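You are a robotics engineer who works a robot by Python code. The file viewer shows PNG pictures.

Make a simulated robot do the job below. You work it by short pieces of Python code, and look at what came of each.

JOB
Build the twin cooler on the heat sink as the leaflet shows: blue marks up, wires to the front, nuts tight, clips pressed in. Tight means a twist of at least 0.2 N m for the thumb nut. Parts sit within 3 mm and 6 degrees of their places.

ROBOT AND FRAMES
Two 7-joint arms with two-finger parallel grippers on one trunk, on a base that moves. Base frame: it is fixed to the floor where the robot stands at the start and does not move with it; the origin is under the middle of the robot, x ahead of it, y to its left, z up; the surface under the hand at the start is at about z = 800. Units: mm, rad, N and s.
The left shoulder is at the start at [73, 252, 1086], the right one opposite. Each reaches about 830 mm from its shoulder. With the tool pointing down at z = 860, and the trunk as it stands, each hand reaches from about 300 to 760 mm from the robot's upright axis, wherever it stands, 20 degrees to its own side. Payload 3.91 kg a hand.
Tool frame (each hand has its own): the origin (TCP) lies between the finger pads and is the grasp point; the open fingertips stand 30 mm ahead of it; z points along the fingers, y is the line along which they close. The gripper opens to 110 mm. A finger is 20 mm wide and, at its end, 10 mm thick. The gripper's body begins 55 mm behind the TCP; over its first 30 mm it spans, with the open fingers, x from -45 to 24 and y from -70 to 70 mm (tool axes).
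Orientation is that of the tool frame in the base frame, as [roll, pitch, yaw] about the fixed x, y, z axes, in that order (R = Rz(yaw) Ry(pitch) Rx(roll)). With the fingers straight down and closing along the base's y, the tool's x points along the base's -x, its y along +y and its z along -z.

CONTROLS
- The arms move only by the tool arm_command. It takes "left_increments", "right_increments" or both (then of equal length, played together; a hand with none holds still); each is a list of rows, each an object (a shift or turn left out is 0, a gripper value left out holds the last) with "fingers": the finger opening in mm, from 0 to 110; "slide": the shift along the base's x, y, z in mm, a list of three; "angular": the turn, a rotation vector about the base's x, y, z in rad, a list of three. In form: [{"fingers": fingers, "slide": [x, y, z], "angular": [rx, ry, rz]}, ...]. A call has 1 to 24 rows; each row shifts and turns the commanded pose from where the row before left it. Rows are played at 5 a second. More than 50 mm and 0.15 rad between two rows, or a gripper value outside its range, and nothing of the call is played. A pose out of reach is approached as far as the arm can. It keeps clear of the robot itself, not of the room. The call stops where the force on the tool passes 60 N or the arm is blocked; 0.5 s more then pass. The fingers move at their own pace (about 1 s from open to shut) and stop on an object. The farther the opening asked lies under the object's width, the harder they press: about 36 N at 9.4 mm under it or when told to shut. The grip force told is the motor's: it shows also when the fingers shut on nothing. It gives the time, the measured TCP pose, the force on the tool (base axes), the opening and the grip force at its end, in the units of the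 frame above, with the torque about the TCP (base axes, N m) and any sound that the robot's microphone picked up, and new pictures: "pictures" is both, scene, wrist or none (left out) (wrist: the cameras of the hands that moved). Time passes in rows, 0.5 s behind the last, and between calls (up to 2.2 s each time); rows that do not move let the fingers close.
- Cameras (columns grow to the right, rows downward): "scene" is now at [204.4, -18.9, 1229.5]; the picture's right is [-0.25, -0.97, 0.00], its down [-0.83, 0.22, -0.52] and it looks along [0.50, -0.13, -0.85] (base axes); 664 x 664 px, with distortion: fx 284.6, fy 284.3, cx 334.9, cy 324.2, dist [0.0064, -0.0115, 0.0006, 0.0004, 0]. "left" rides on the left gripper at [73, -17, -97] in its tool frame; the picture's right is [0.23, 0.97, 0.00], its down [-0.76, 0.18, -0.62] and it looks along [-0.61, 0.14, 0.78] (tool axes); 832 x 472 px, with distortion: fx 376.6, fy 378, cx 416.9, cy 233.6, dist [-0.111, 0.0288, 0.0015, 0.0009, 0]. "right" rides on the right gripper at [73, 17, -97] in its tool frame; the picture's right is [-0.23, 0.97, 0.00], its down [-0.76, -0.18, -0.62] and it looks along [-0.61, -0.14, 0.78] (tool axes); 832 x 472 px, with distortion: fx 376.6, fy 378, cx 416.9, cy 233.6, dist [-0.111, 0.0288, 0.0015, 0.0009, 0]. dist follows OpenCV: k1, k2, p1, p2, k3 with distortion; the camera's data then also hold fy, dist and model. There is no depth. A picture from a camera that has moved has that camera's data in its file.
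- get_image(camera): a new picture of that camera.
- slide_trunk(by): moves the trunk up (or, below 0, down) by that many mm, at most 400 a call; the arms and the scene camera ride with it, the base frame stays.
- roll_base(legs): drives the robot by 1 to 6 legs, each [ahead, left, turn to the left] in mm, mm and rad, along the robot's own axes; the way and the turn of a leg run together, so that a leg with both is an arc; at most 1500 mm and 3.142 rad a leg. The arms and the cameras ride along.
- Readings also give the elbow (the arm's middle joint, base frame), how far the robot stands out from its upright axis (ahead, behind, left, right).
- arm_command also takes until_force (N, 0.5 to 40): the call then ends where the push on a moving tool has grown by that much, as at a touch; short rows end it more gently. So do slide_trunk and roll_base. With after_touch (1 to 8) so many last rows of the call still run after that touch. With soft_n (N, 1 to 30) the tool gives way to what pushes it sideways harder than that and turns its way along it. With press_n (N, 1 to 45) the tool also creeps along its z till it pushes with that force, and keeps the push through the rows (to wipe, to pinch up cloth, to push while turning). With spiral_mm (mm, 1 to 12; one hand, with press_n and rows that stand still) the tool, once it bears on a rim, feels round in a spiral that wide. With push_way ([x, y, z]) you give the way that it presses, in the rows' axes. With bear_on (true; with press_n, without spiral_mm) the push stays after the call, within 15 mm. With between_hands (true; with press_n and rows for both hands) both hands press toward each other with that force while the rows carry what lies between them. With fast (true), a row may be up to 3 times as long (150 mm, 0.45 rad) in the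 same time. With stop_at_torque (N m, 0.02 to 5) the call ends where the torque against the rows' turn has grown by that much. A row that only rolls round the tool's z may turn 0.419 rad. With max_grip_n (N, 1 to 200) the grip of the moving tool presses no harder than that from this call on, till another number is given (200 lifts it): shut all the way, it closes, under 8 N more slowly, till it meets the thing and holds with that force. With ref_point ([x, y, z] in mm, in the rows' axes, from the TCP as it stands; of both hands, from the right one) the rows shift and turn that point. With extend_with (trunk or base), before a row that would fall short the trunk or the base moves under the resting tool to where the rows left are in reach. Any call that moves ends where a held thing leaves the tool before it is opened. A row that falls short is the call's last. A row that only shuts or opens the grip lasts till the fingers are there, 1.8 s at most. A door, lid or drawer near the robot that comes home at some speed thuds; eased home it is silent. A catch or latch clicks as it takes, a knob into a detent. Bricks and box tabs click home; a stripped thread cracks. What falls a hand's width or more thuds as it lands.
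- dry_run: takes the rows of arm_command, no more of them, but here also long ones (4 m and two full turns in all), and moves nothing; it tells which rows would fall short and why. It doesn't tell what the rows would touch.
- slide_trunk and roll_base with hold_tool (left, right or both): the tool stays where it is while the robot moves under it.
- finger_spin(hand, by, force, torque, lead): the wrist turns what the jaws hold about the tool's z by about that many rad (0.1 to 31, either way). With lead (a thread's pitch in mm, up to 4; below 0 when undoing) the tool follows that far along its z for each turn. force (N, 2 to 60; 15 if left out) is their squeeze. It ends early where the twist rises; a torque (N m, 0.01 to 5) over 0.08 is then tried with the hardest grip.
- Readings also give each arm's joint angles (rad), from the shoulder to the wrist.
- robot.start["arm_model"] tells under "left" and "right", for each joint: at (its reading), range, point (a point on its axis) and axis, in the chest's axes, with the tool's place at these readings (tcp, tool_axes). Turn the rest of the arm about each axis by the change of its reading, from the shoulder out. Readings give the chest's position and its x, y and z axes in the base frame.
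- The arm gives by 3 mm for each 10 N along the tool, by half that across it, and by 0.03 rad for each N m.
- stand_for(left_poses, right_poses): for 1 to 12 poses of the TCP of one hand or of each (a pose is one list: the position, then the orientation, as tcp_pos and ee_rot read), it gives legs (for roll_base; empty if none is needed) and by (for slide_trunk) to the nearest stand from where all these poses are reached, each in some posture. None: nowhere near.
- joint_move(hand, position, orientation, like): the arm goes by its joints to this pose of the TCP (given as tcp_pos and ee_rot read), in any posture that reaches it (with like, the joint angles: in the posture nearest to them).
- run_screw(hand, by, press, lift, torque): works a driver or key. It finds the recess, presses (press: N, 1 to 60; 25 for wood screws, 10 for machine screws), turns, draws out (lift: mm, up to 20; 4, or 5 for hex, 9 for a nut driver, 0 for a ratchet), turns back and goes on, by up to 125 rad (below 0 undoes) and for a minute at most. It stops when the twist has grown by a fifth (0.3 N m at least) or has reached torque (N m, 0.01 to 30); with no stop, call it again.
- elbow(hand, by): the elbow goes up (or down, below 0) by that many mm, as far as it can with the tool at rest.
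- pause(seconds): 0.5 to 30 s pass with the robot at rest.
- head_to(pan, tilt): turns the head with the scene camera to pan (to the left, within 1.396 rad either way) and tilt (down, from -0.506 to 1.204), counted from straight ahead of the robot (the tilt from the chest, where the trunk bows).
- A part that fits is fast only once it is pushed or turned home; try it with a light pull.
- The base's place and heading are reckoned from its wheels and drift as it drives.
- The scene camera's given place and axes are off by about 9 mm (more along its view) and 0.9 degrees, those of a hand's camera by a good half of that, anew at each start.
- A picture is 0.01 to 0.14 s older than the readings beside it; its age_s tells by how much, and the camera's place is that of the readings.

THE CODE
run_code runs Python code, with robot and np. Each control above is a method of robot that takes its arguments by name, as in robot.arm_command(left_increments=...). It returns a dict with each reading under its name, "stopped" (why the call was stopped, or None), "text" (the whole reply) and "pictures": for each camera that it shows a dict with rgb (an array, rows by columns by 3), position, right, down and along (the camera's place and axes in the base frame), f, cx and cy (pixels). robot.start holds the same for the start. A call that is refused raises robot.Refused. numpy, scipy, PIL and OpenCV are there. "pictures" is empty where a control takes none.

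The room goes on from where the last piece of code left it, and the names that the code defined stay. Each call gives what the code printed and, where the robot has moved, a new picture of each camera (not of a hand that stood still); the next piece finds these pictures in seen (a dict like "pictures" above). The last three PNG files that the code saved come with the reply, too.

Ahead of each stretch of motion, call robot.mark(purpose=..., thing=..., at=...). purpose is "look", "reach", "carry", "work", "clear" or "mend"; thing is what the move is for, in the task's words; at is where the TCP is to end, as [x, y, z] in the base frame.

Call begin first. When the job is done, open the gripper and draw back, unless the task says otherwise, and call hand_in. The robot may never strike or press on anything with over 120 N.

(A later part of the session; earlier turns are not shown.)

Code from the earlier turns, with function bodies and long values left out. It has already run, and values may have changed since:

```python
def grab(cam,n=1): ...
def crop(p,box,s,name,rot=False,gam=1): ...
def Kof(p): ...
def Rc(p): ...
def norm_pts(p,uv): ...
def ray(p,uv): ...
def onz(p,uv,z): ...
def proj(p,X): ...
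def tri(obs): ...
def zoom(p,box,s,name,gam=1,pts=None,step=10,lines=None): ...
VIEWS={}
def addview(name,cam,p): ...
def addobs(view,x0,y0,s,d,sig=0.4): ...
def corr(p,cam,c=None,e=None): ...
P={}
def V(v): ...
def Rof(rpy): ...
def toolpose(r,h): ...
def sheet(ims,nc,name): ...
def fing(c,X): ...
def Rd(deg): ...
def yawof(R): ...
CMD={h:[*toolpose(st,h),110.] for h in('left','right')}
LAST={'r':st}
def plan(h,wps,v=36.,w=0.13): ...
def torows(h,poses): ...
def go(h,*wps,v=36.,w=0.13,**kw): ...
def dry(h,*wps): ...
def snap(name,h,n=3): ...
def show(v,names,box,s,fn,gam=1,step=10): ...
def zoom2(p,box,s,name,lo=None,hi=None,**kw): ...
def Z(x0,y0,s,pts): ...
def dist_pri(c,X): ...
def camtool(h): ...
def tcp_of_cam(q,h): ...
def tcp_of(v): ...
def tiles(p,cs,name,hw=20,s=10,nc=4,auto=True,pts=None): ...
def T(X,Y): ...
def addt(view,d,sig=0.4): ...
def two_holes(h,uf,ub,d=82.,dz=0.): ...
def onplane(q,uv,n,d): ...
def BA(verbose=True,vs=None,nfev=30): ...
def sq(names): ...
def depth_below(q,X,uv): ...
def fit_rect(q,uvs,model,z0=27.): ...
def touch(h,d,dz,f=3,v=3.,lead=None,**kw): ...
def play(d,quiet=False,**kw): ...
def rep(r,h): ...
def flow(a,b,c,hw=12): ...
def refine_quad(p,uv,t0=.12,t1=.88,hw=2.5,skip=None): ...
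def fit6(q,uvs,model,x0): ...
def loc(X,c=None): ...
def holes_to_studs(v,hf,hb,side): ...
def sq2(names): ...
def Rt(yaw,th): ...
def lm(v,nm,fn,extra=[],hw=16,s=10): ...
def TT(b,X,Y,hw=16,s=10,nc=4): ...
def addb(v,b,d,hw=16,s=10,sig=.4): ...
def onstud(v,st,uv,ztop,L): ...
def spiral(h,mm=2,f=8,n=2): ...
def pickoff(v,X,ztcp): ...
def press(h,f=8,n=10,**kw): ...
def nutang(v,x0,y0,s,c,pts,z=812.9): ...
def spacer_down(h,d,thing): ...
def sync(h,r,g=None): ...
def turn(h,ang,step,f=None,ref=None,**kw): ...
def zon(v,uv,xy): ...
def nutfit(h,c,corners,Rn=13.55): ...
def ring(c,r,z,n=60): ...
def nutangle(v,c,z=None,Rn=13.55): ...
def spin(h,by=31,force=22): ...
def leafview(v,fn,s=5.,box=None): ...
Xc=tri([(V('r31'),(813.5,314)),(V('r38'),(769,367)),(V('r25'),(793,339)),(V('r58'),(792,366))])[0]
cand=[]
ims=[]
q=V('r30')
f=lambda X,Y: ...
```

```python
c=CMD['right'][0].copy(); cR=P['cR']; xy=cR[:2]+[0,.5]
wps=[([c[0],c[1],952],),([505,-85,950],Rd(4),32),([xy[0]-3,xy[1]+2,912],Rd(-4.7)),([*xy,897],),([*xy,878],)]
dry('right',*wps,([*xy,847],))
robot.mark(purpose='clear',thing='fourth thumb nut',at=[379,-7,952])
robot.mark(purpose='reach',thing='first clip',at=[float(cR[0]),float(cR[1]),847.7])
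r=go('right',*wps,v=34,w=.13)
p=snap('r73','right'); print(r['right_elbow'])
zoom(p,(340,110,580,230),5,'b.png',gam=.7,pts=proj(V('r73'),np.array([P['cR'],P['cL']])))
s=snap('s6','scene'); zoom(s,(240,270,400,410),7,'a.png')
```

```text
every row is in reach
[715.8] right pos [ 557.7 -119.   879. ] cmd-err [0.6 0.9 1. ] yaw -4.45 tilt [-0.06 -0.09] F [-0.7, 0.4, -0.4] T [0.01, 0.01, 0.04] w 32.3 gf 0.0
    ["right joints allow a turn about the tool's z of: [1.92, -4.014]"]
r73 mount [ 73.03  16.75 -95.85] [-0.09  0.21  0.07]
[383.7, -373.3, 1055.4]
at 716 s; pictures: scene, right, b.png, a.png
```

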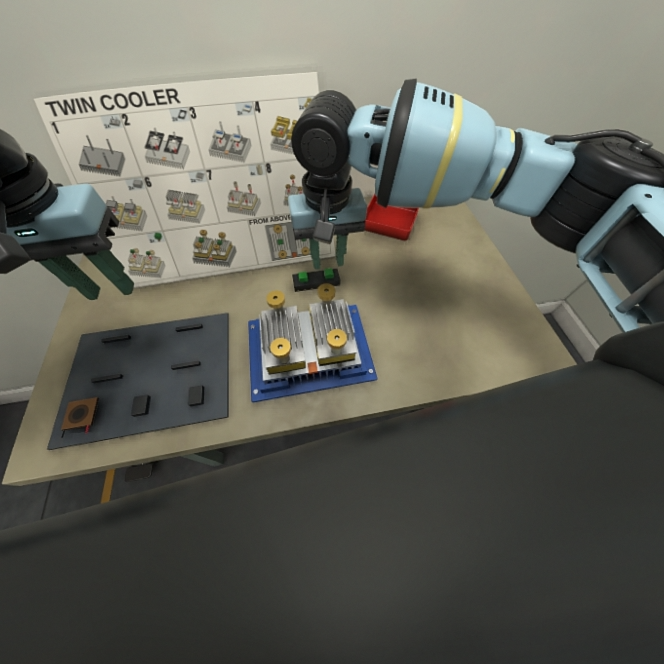

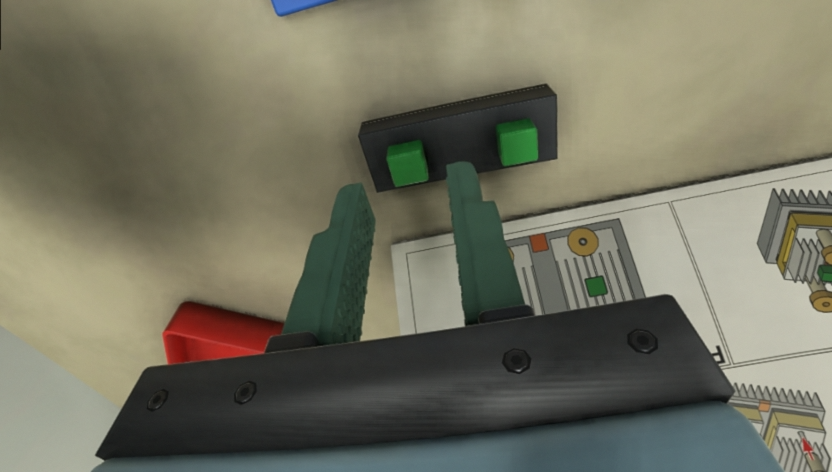

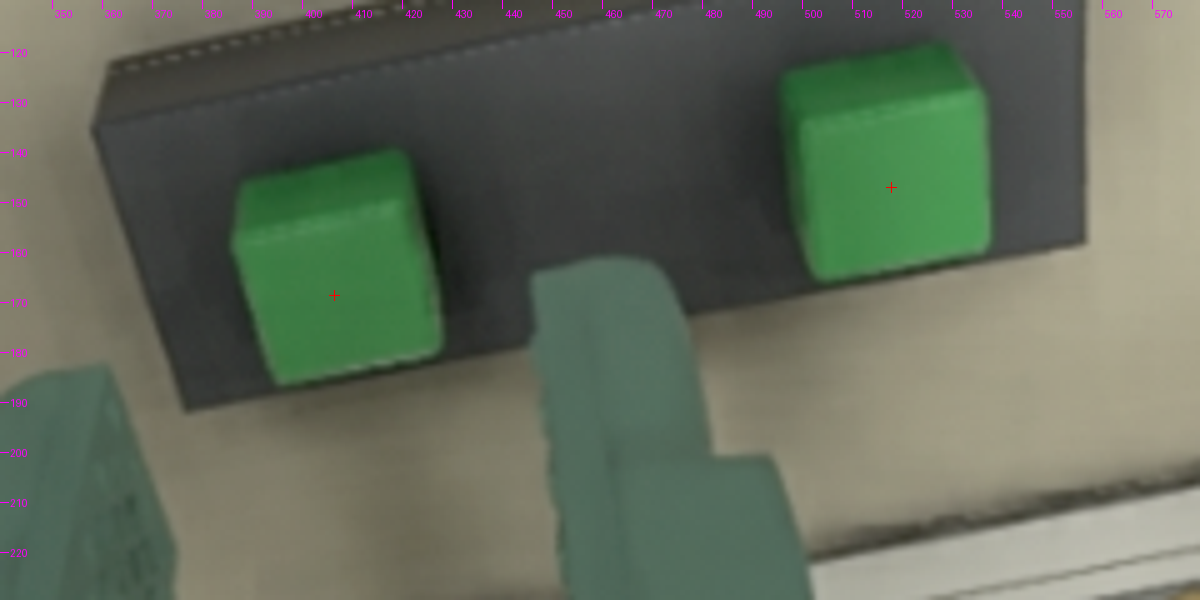

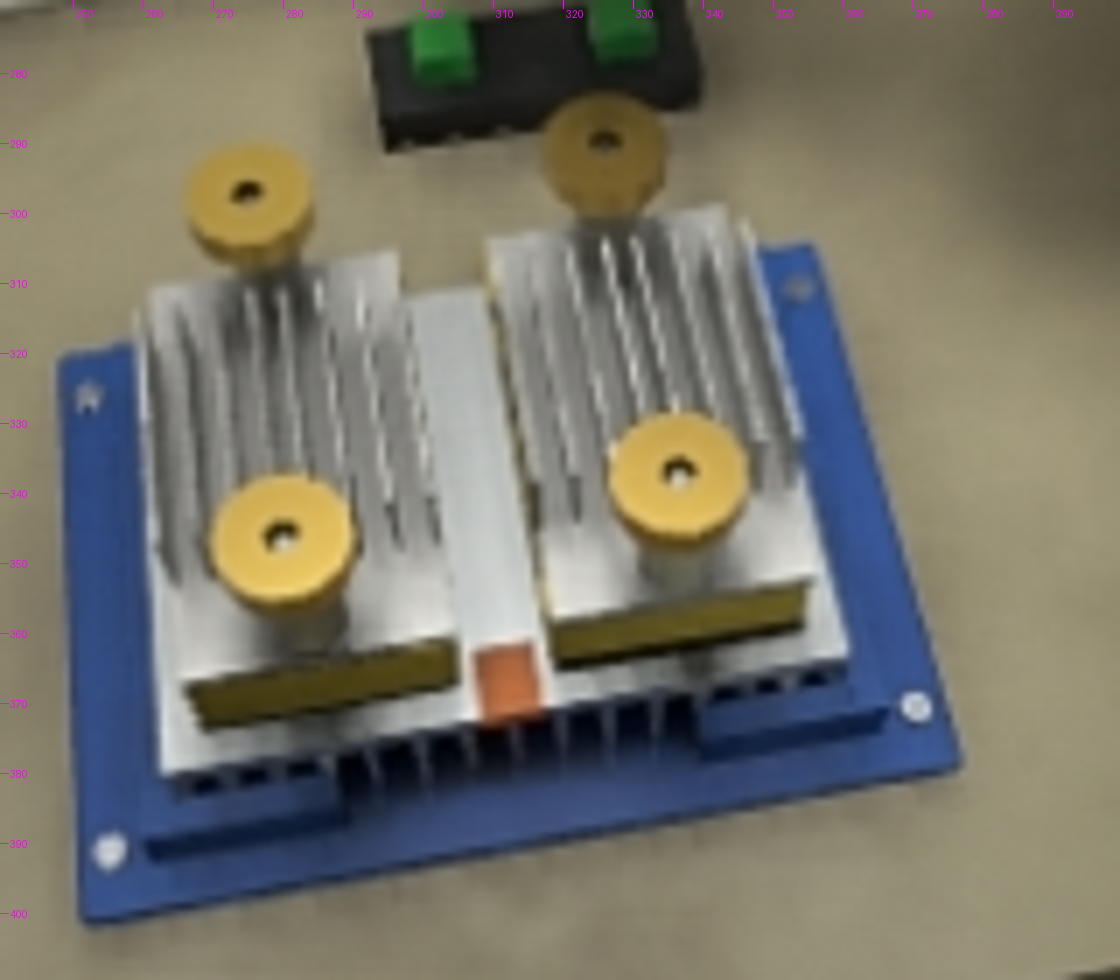

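```python
def diagx(c):
    c=np.array(c,float); A=np.c_[c[2]-c[0],c[1]-c[3]]; s=np.linalg.solve(A,c[1]-c[0]); return tuple(c[0]+s[0]*(c[2]-c[0]))
addobs('r73',340,110,5,{'cR':diagx([(232,238),(410,197),(445,350),(277,388)]),'cL':diagx([(801,117),(988,86),(990,250),(818,283)])})
BA(['cR','cL'])
tgt=pickoff('r73',P['cR'],847.7)
r=go('right',(tgt,None,28),v=16)
r=go('right',(None,None,0),max_grip_n=200)
p=snap('r74','right'); print(tcp_of('r74')[0])
zoom(p,(340,130,580,250),5,'b.png',gam=.6,pts=proj(camtool('right'),np.array([[0,0,20.5]])))
```

```text
cost 273.4 rms 0.31 big: [('l0', 'sC', array([-0.6, -1.4])), ('l12', 'tFL', array([0.8, 1.4])), ('l12', 'pFL', array([1.2, 0.3])), ('l13', 'tFL', array([0. , 1.3])), ('r4', 'sC', array([1.4, 0.4])), ('r8', 'B1b', array([1.4, 0. ])), ('r8', 'B1c', array([-1.3,  0.9])), ('r10', 'sB', array([0.3, 1.9])), ('r10', 'mBR', array([-1.4,  0.1])), ('r16', 'nB', array([-1.2,  0.8]))] GP [ 0.83  9.8  29.37] [0.11 0.07 0.45] fing rms 0.57
left mount [ 71.   -11.72 -97.59] [ 0.33 -0.33  0.23] sd [0.12 0.28 0.32]
right mount [ 81.47  21.36 -99.49] [-0.47  0.38 -0.12] sd [0.14 0.3  0.35]
cR [ 557.1  -120.39  827.18] [0.21 0.19 0.43]
cL [561.24 -70.55 827.19] [0.22 0.19 0.43]
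tcp [ 557.77 -119.83  876.87] yaw -4.52 cmd [ 557.1 -119.9  878. ] -> [ 556.43 -120.45  848.83]
[716.9] right pos [ 557.5 -120.4  848.4] cmd-err [ 1.07  0.05 -0.43] yaw -4.39 tilt [-0.06 -0.09] F [0.4, 0.8, 0.5] T [0.01, -0.01, -0.03] w 28.2 gf 0.1
    ["right joints allow a turn about the tool's z of: [1.92, -4.014]"]
[717.4] right pos [ 557.5 -120.3  848.2] cmd-err [ 1.07  0.15 -0.63] yaw -4.45 tilt [-0.06 -0.09] F [0.5, -0.2, -0.4] T [-0.01, 0.0, -0.02] w 14.5 gf 36.4
    ["right joints allow a turn about the tool's z of: [1.92, -4.014]"]
r74 mount [ 72.53  16.88 -96.45] [ 0.02  0.35 -0.01]
[ 557.86 -120.46  846.91]
at 717 s; pictures: scene, right, b.png
```

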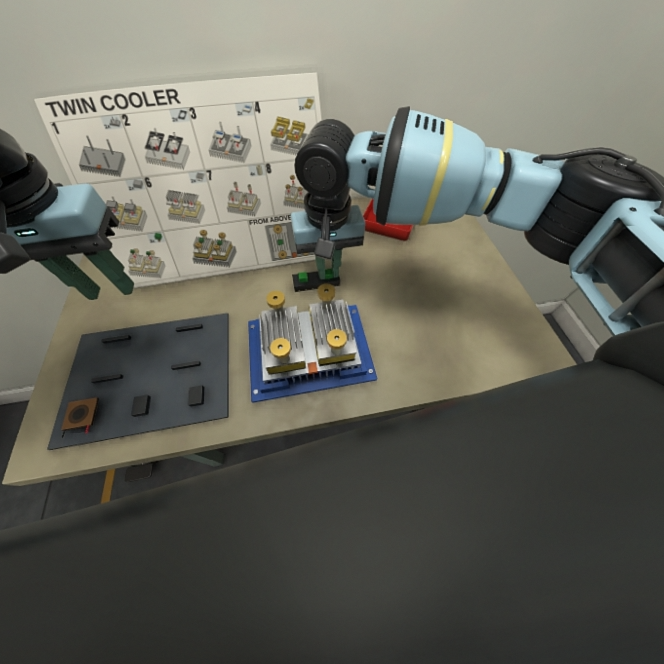

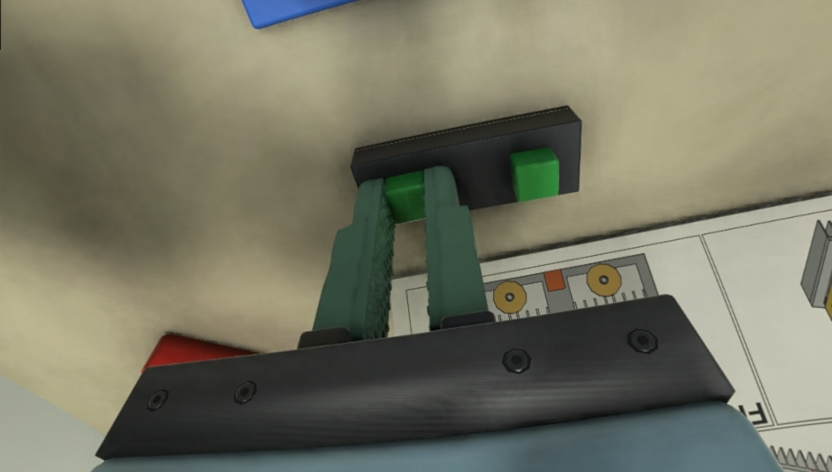

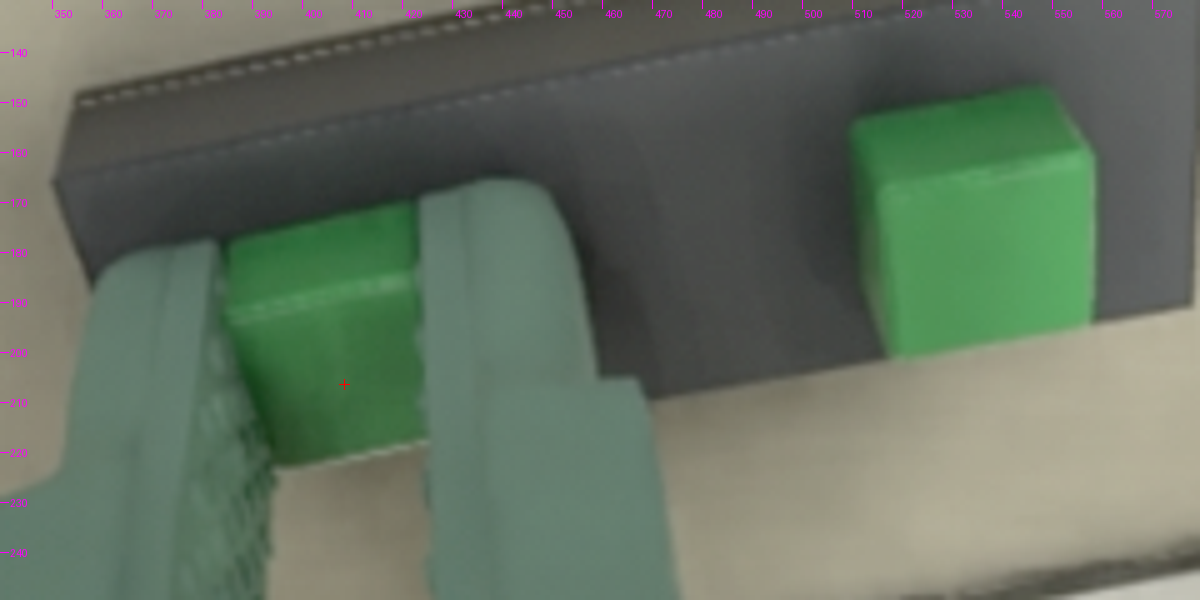

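```python
addobs('r74',340,130,5,{'cL':diagx([(879,184),(1096,153),(1092,326),(892,360)])}); BA(False); t,R=tcp_of('r74'); print(t,R.T@(P['cR']-t))
cc=(P['tFR']+P['tBR'])/2; xy=cc[:2]+[.3,.6]
robot.mark(purpose='carry',thing='first clip',at=[float(cc[0]),float(cc[1]),919])
c=CMD['right'][0].copy()
r=go('right',([c[0],c[1],c[2]+20],),v=7,until_force=15)
if not r['stopped']:
    r=go('right',([540,-165,893],),([512,-182,932],),([450,-128,960],),([xy[0]+3,xy[1]-4,960],Rd(-4.8)),([*xy,955],),([*xy,941],),v=22)
p=snap('r75','right')
zoom(p,(320,110,500,270),6,'b.png',gam=.7,pts=proj(camtool('right'),np.array([[0,0,20.5],[0,0,45]])))
```

```text
cost 273.6 rms 0.30 big: [('l0', 'sC', array([-0.6, -1.4])), ('l12', 'tFL', array([0.8, 1.4])), ('l12', 'pFL', array([1.2, 0.3])), ('l13', 'tFL', array([0. , 1.3])), ('r4', 'sC', array([1.4, 0.4])), ('r8', 'B1b', array([1.4, 0. ])), ('r8', 'B1c', array([-1.3,  0.9])), ('r10', 'sB', array([0.3, 1.9])), ('r10', 'mBR', array([-1.4,  0.1])), ('r16', 'nB', array([-1.2,  0.8]))] GP [ 0.83  9.8  29.36] [0.11 0.07 0.45] fing rms 0.57
left mount [ 71.   -11.72 -97.6 ] [ 0.33 -0.33  0.23] sd [0.12 0.28 0.32]
right mount [ 81.46  21.36 -99.49] [-0.47  0.38 -0.12] sd [0.14 0.3  0.35]
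[ 558.28 -120.2   847.24] [ 1.03 -0.25 20.08]
[718.7] right pos [ 558.8 -119.4  869.3] cmd-err [2.37 1.05 0.47] yaw -4.45 tilt [-0.06 -0.09] F [-0.6, 0.0, 0.1] T [-0.02, 0.0, 0.02] w 14.5 gf 35.3
    ["right joints allow a turn about the tool's z of: [1.92, -4.014]"]
[721.8] right pos [415.9 -84.3 940.4] cmd-err [ 1.    1.66 -0.6 ] yaw -4.45 tilt [-0.06 -0.09] F [-0.6, -0.4, 0.2] T [0.02, -0.04, 0.0] w 14.5 gf 36.0
    ["right joints allow a turn about the tool's z of: [1.396, -4.538]"]
r75 mount [ 72.39  16.29 -97.25] [-0.01  0.2   0.09]
at 722 s; pictures: scene, right, b.png
```

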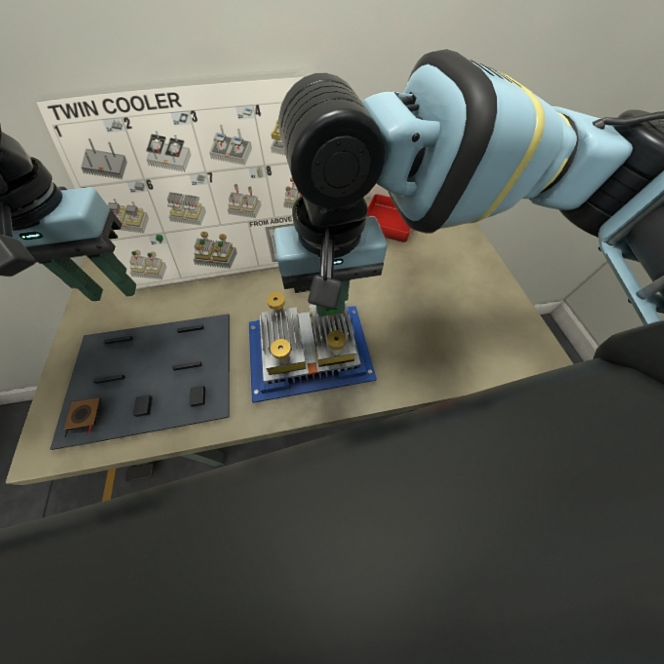

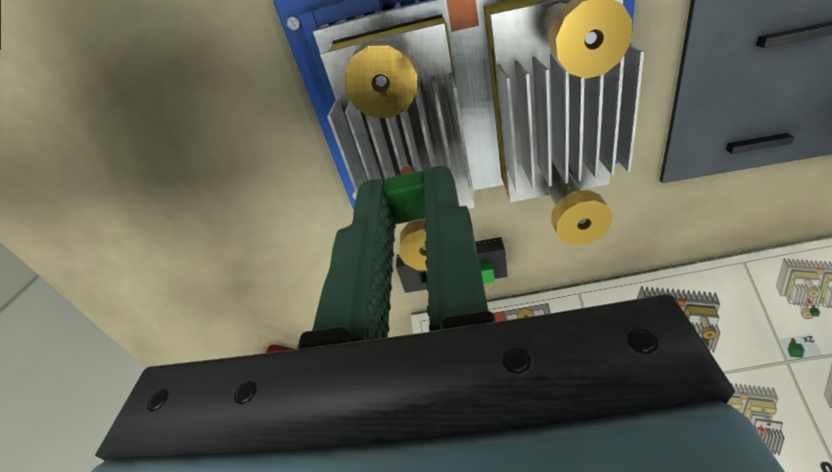

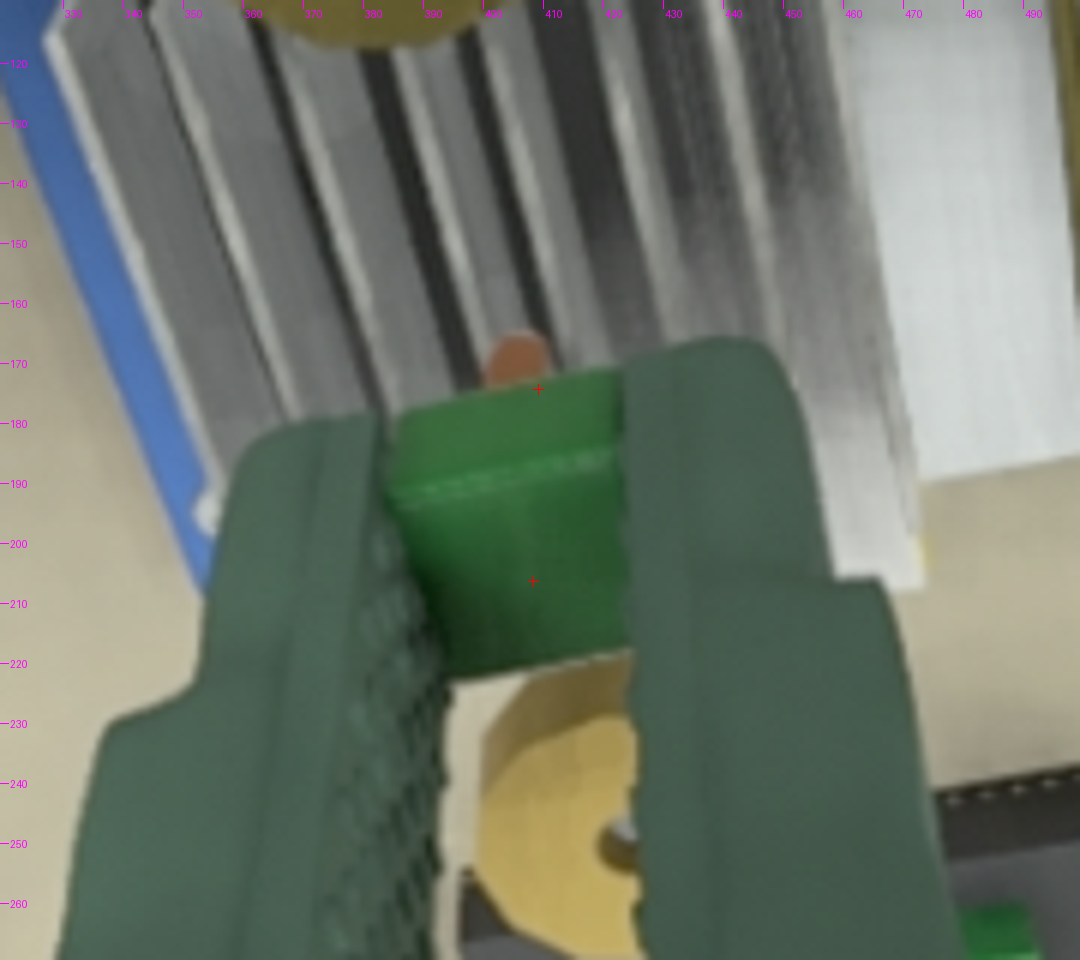

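```python
b=lm('r75',['tFR','tFL','tBL','scFR','pFR','oR','mBR'],'a.png',hw=20,s=8)
m=camtool('right')
def clipl(x,y,zt,L=14,w=7.9,hh=10.6):
    sq=lambda z:np.array([[x+a*w,y+b*w,z] for a,b in ((1,1),(1,-1),(-1,-1),(-1,1),(1,1))])
    return [proj(m,sq(zt)),proj(m,sq(zt+hh))]+[proj(m,ring((x,y),r,zt+hh+z)) for r,z in ((2.5,L-4),(1.5,L))]
zoom(p,(375,150,440,230),13,'b.png',gam=.6,lines=clipl(1.03,0,20.1))
zoom(p,(375,150,440,230),13,'c.png',gam=.6)
```

```text
at 722 s; pictures: a.png, b.png, c.png
```

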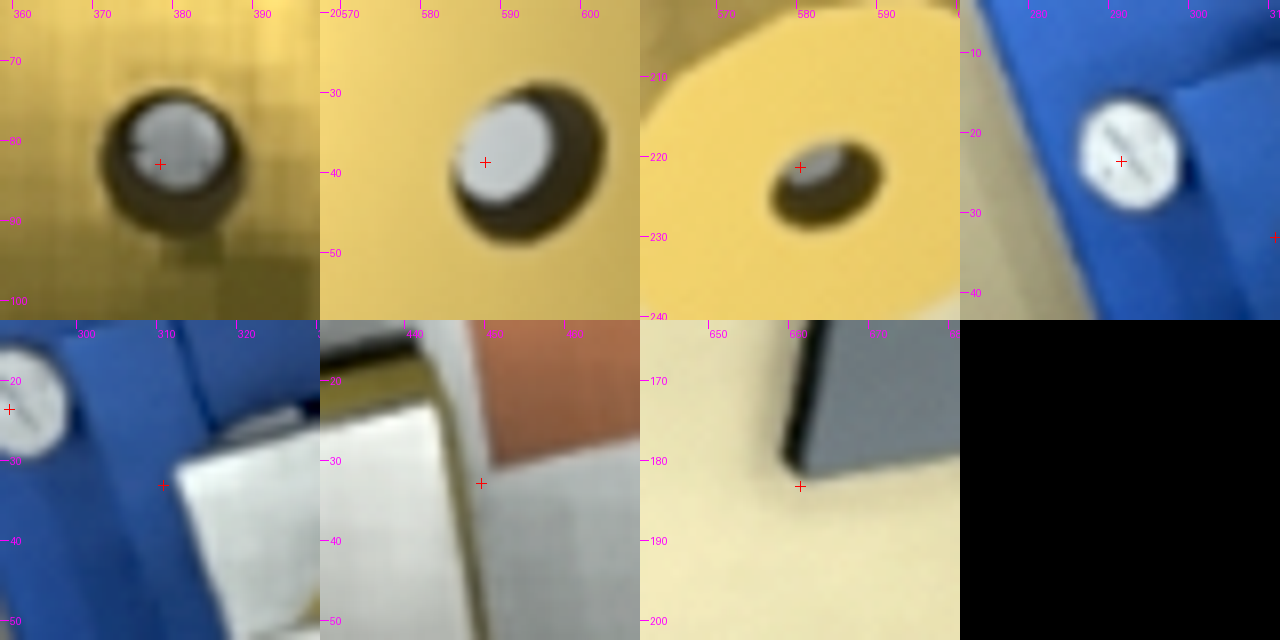

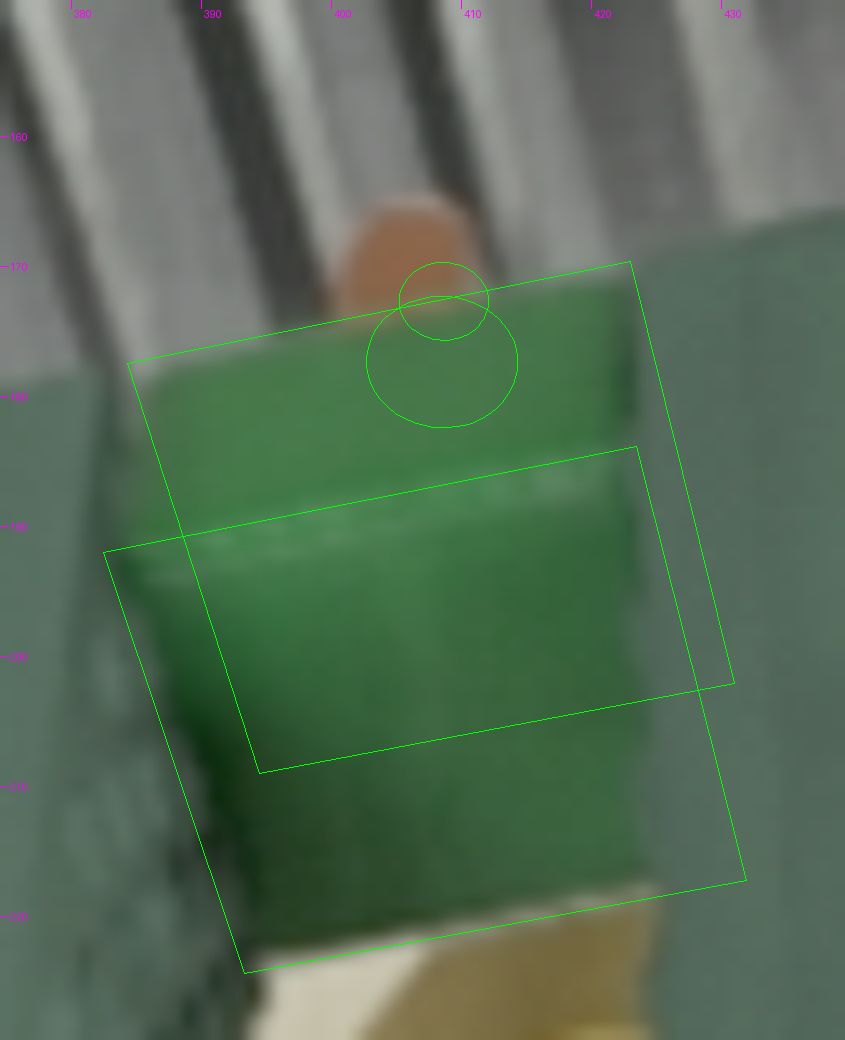

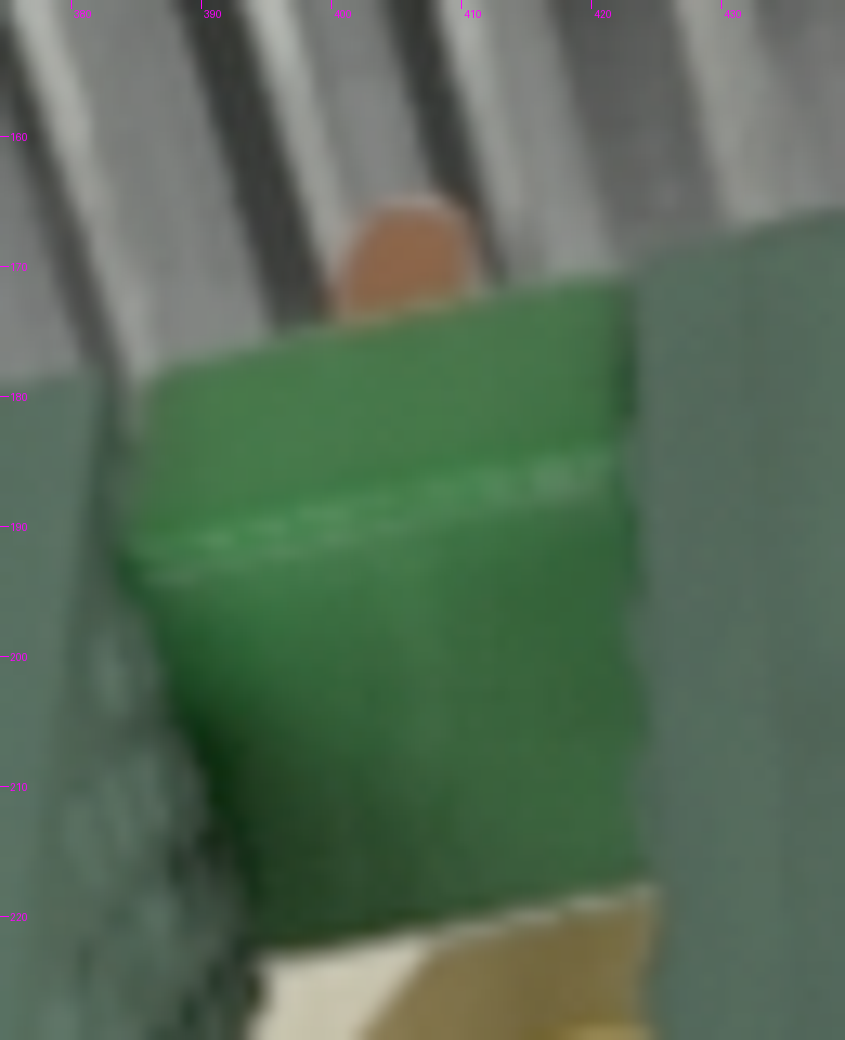

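```python
addb('r75',b,{'tFR':(178,145),'tFL':(505,151),'scFR':(1130,155),'pFR':(175,467),'oR':(493,471),'mBR':(803,477)},20,8); BA(False)
t,R=tcp_of('r75'); print(t,yawof(R),np.degrees(R[:2,2]),CMD['right'][0])
q=V('r75')
eR=(P['tBR']-P['tFR']); eR[2]=0; eR/=np.linalg.norm(eR); nR=np.array([-eR[1],eR[0],0]); ccR=(P['tFR']+P['tBR'])/2
def finlines(cc,z,dy=0):
    return [proj(q,np.array([np.r_[(cc+eR*s+nR*(y+dy))[:2],z] for s in (-28,28)])) for y in (-27.4,-19.3,-11.3,-3.25,3.25,11.3,19.3,27.4)]
ccL=(P['tFL']+P['tBL'])/2
zoom(q,(320,90,480,190),7.5,'a.png',gam=.8,lines=finlines(ccR,887))
zoom(q,(485,35,655,210),6,'b.png',gam=.8,lines=finlines(ccL,887))
```

```text
cost 279.0 rms 0.31 big: [('l0', 'sC', array([-0.6, -1.4])), ('l12', 'tFL', array([0.8, 1.4])), ('l12', 'pFL', array([1.3, 0.3])), ('l13', 'tFL', array([0. , 1.4])), ('r4', 'sC', array([1.4, 0.4])), ('r8', 'B1b', array([1.3, 0. ])), ('r8', 'B1c', array([-1.3,  0.8])), ('r10', 'sB', array([0.3, 1.9])), ('r10', 'mBR', array([-1.4,  0.1])), ('r16', 'nB', array([-1.3,  0.8]))] GP [ 0.82  9.8  29.35] [0.11 0.07 0.45] fing rms 0.57
left mount [ 71.   -11.71 -97.6 ] [ 0.33 -0.33  0.23] sd [0.12 0.28 0.32]
right mount [ 81.46  21.35 -99.5 ] [-0.47  0.38 -0.12] sd [0.14 0.3  0.35]
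[416.91 -86.08 940.52] -4.481697190238741 [-0.22 -0.02] [414.9  -85.96 941.  ]
at 722 s; pictures: a.png, b.png
```

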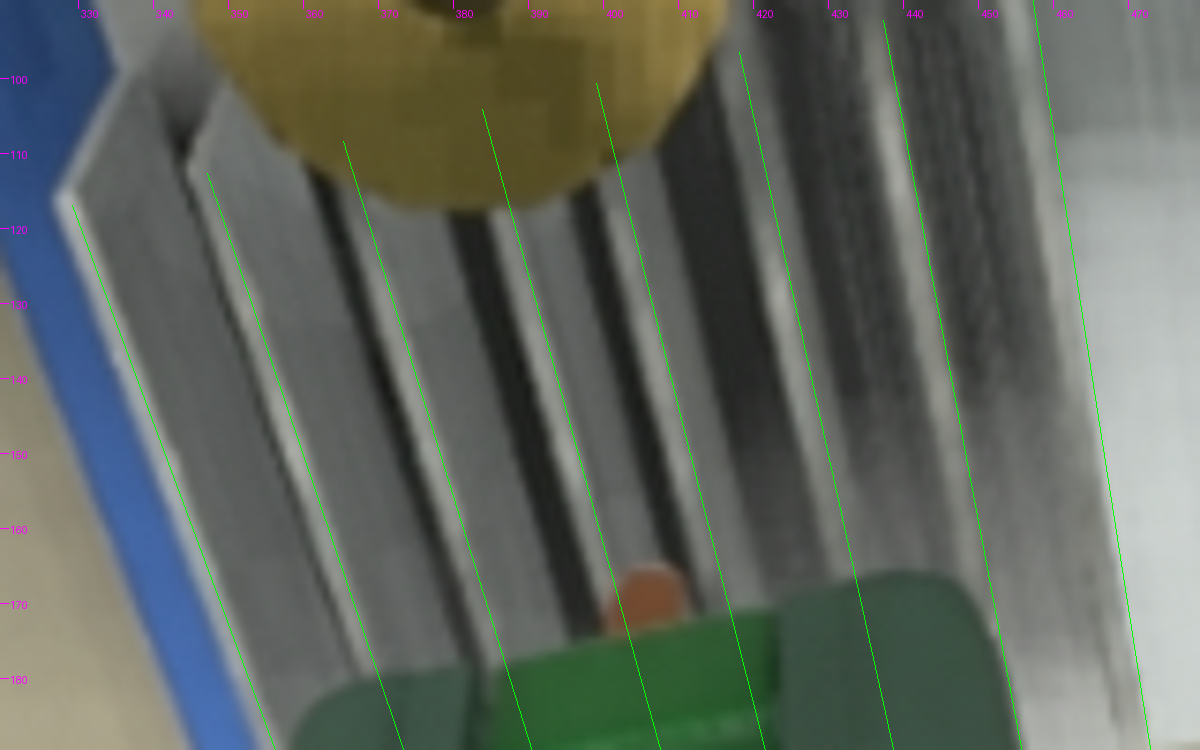

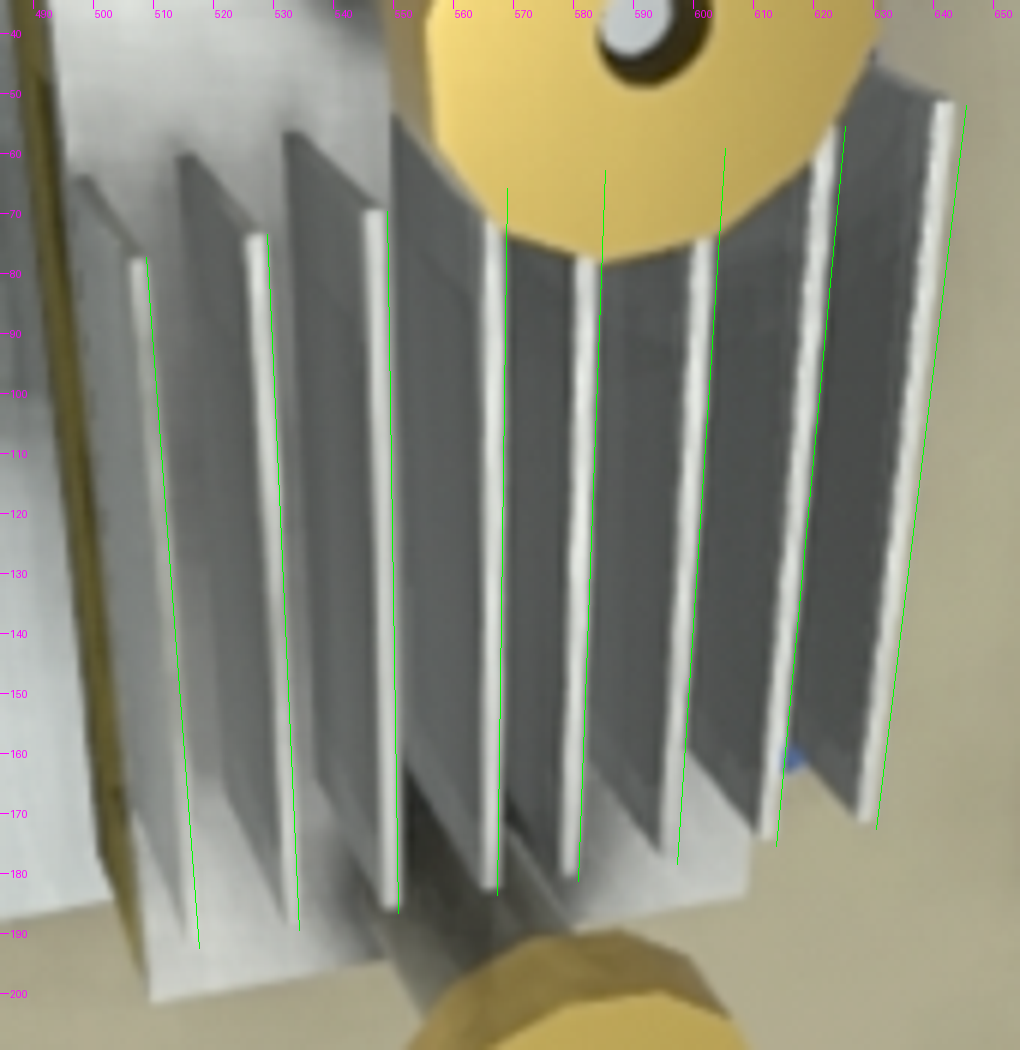

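```python
tg=(ccR+nR*-.55)[:2]; now=(t+R@np.array([1.03,-.1,42]))[:2]; d=tg-now; print(tg,now,d)
z0=toolpose(LAST['r'],'right')[0][2]
r=touch('right',d,25,f=5,v=5,lead=4)
print('down',z0-toolpose(r,'right')[0][2])
p=snap('r76','right')
b=lm('r76',['tFR','tFL','tBL','scFR','pFR','oR','mBR'],'a.png',hw=20,s=8)
zoom(p,(360,130,460,240),9,'c.png',gam=.6)
```

```text
[414.54 -87.08] [415.72 -86.12] [-1.18 -0.97]
[723.8] right pos [415.2 -87.2 918.6] cmd-err [ 1.48 -0.28  2.6 ] yaw -4.45 tilt [-0.19 -0.19] F [-0.4, -2.1, -2.6] T [-0.1, 0.05, -0.01] w 14.5 gf 36.6
    ["right joints allow a turn about the tool's z of: [1.396, -4.538]", 'heard: snap', "stopped in row 7 (right hand): the force on the tool changed by as much as was asked; the commanded pose now lies on the row's line, as far along as the tool got"]
down 21.799999999999955
r76 mount [ 73.53  16.73 -96.64] [-0.05  0.16 -0.04]
at 724 s; pictures: scene, right, a.png, c.png
```

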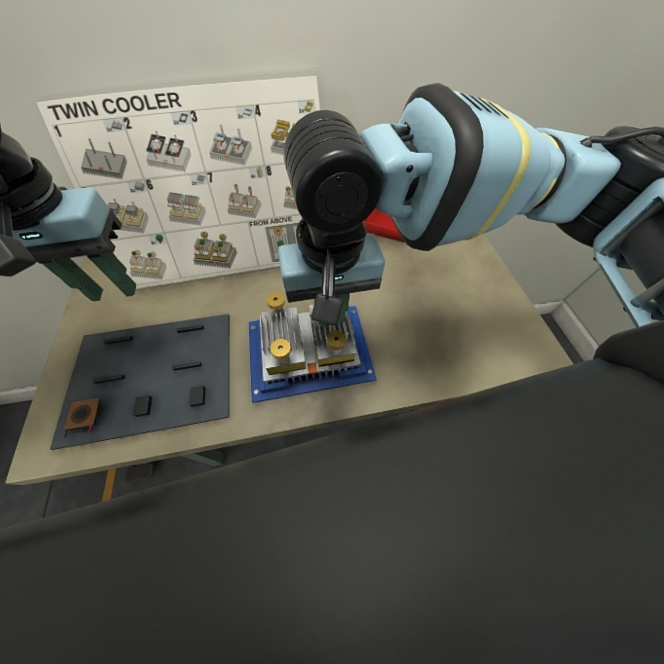

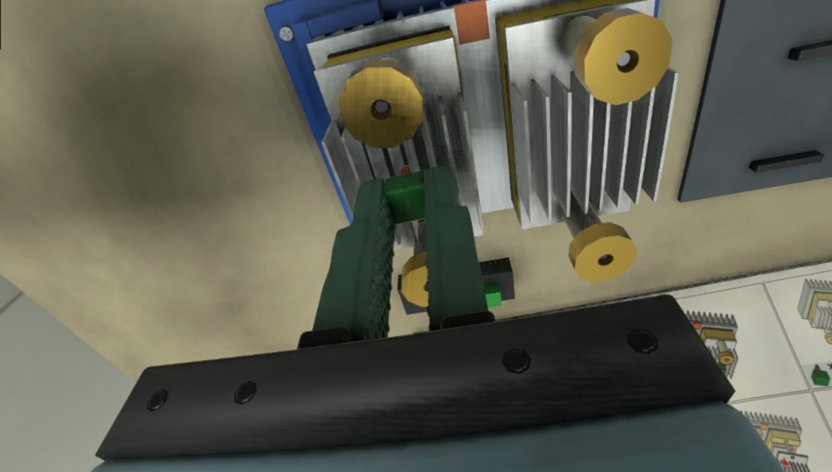

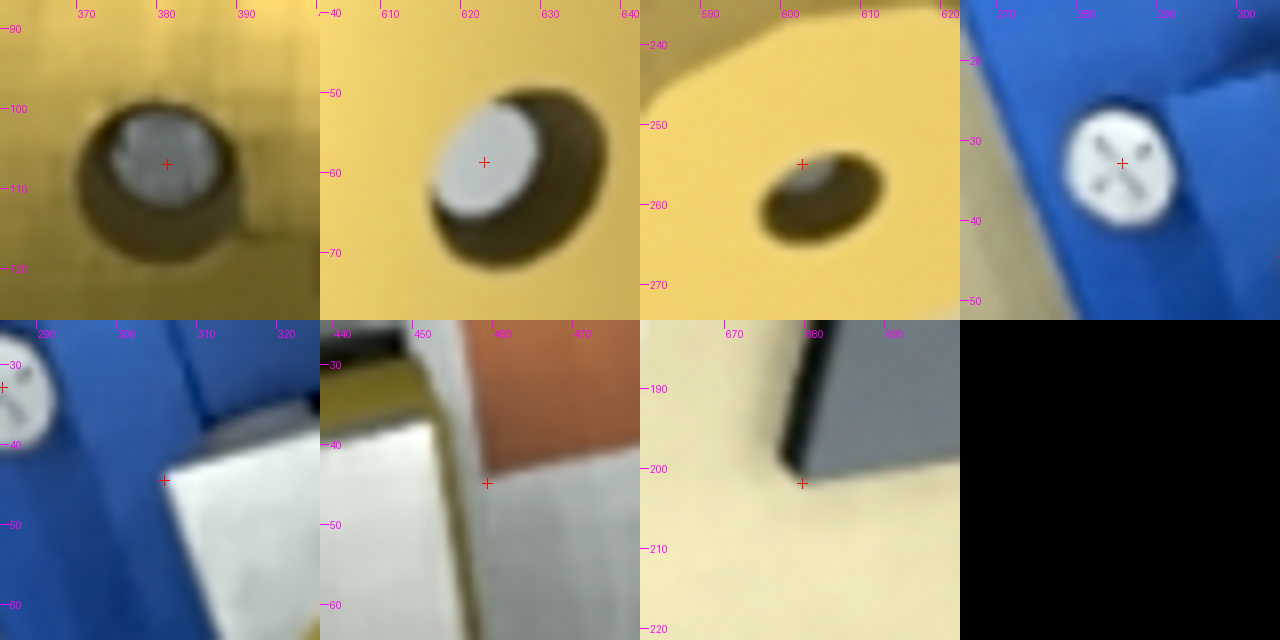

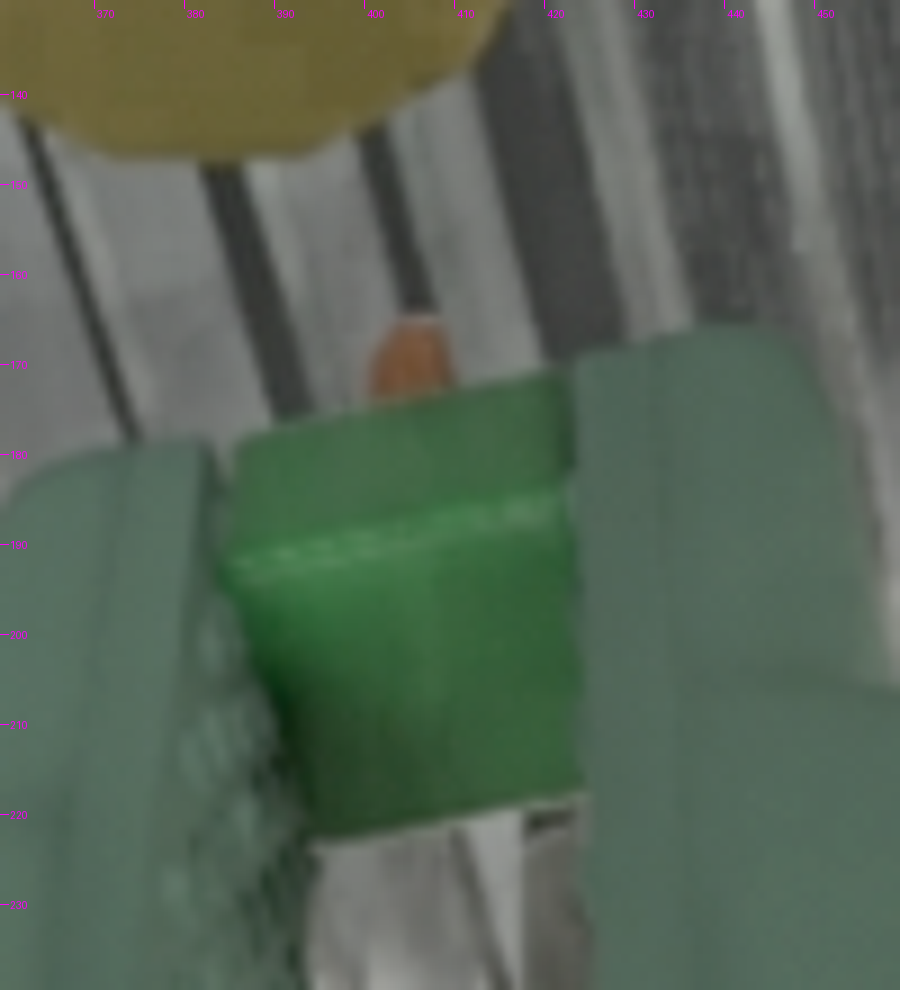

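```python
addb('r76',b,{'tFR':(166,158),'tFL':(486,158),'scFR':(1120,167),'pFR':(166,474),'oR':(487,478),'mBR':(803,483)},20,8); BA(False)
t,R=tcp_of('r76'); print(t,'head top',t[2]-20.1,'clip xy',(t+R@np.array([1.03,-.1,31]))[:2],tg)
robot.mark(purpose='work',thing='first clip',at=[float(t[0]),float(t[1]),917])
c=CMD['right'][0].copy(); Rk=CMD['right'][1]
r=go('right',([c[0],c[1],c[2]-6],),v=1.5,until_force=15); CMD['right'][0][:2]=c[:2]; CMD['right'][1]=Rk
p=snap('r77','right')
c2=CMD['right'][0].copy()
r=go('right',([c[0],c[1],c2[2]+4],),v=1.2,until_force=6)
if r['stopped']: CMD['right'][0][:2]=c[:2]; CMD['right'][1]=Rk
p=snap('r78','right')
b7=lm('r77',['tFR','tFL','scFR','pFR'],'a.png',hw=20,s=8); b8=lm('r78',['tFR','tFL','scFR','pFR'],'b.png',hw=20,s=8)
zoom(p,(360,130,460,240),9,'c.png',gam=.6)
```

```text
cost 282.0 rms 0.31 big: [('l0', 'sC', array([-0.6, -1.4])), ('l12', 'tFL', array([0.8, 1.5])), ('l12', 'pFL', array([1.2, 0.3])), ('l13', 'tFL', array([0. , 1.4])), ('r4', 'sC', array([1.4, 0.4])), ('r8', 'B1b', array([1.3, 0. ])), ('r8', 'B1c', array([-1.3,  0.8])), ('r10', 'sB', array([0.3, 1.9])), ('r10', 'mBR', array([-1.4,  0.1])), ('r16', 'nB', array([-1.3,  0.8]))] GP [ 0.82  9.8  29.34] [0.11 0.07 0.45] fing rms 0.57
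left mount [ 71.   -11.71 -97.6 ] [ 0.33 -0.33  0.23] sd [0.12 0.28 0.32]
right mount [ 81.46  21.34 -99.5 ] [-0.47  0.38 -0.12] sd [0.14 0.29 0.35]
[415.11 -87.37 917.69] head top 897.5910015934926 clip xy [413.88 -87.45] [414.54 -87.08]
[725.7] right pos [415.4 -87.2 918.6] cmd-err [ 1.68 -0.28  6.  ] yaw -4.39 tilt [-0.19 -0.19] F [-0.2, -2.7, 1.0] T [-0.02, 0.07, 0.01] w 14.5 gf 35.9
    ["right joints allow a turn about the tool's z of: [1.396, -4.538]", "stopped in row 5 (right hand): the force on the tool changed by as much as was asked; the commanded pose now lies on the row's line, as far along as the tool got"]
r77 mount [ 73.5   16.6  -96.64] [-0.1   0.18 -0.02]
[727.3] right pos [414.7 -86.5 920. ] cmd-err [ 0.98  0.42 -2.6 ] yaw -4.39 tilt [-0.05  0.04] F [-0.4, 0.0, 2.9] T [0.02, -0.03, 0.01] w 14.5 gf 36.0
    ["right joints allow a turn about the tool's z of: [1.396, -4.538]", 'heard: pop', "stopped in row 5 (right hand): the force on the tool changed by as much as was asked; the commanded pose now lies on the row's line, as far along as the tool got"]
r78 mount [ 72.63  17.26 -96.82] [ 0.06  0.27 -0.04]
at 727 s; pictures: scene, a.png, b.png, c.png
```

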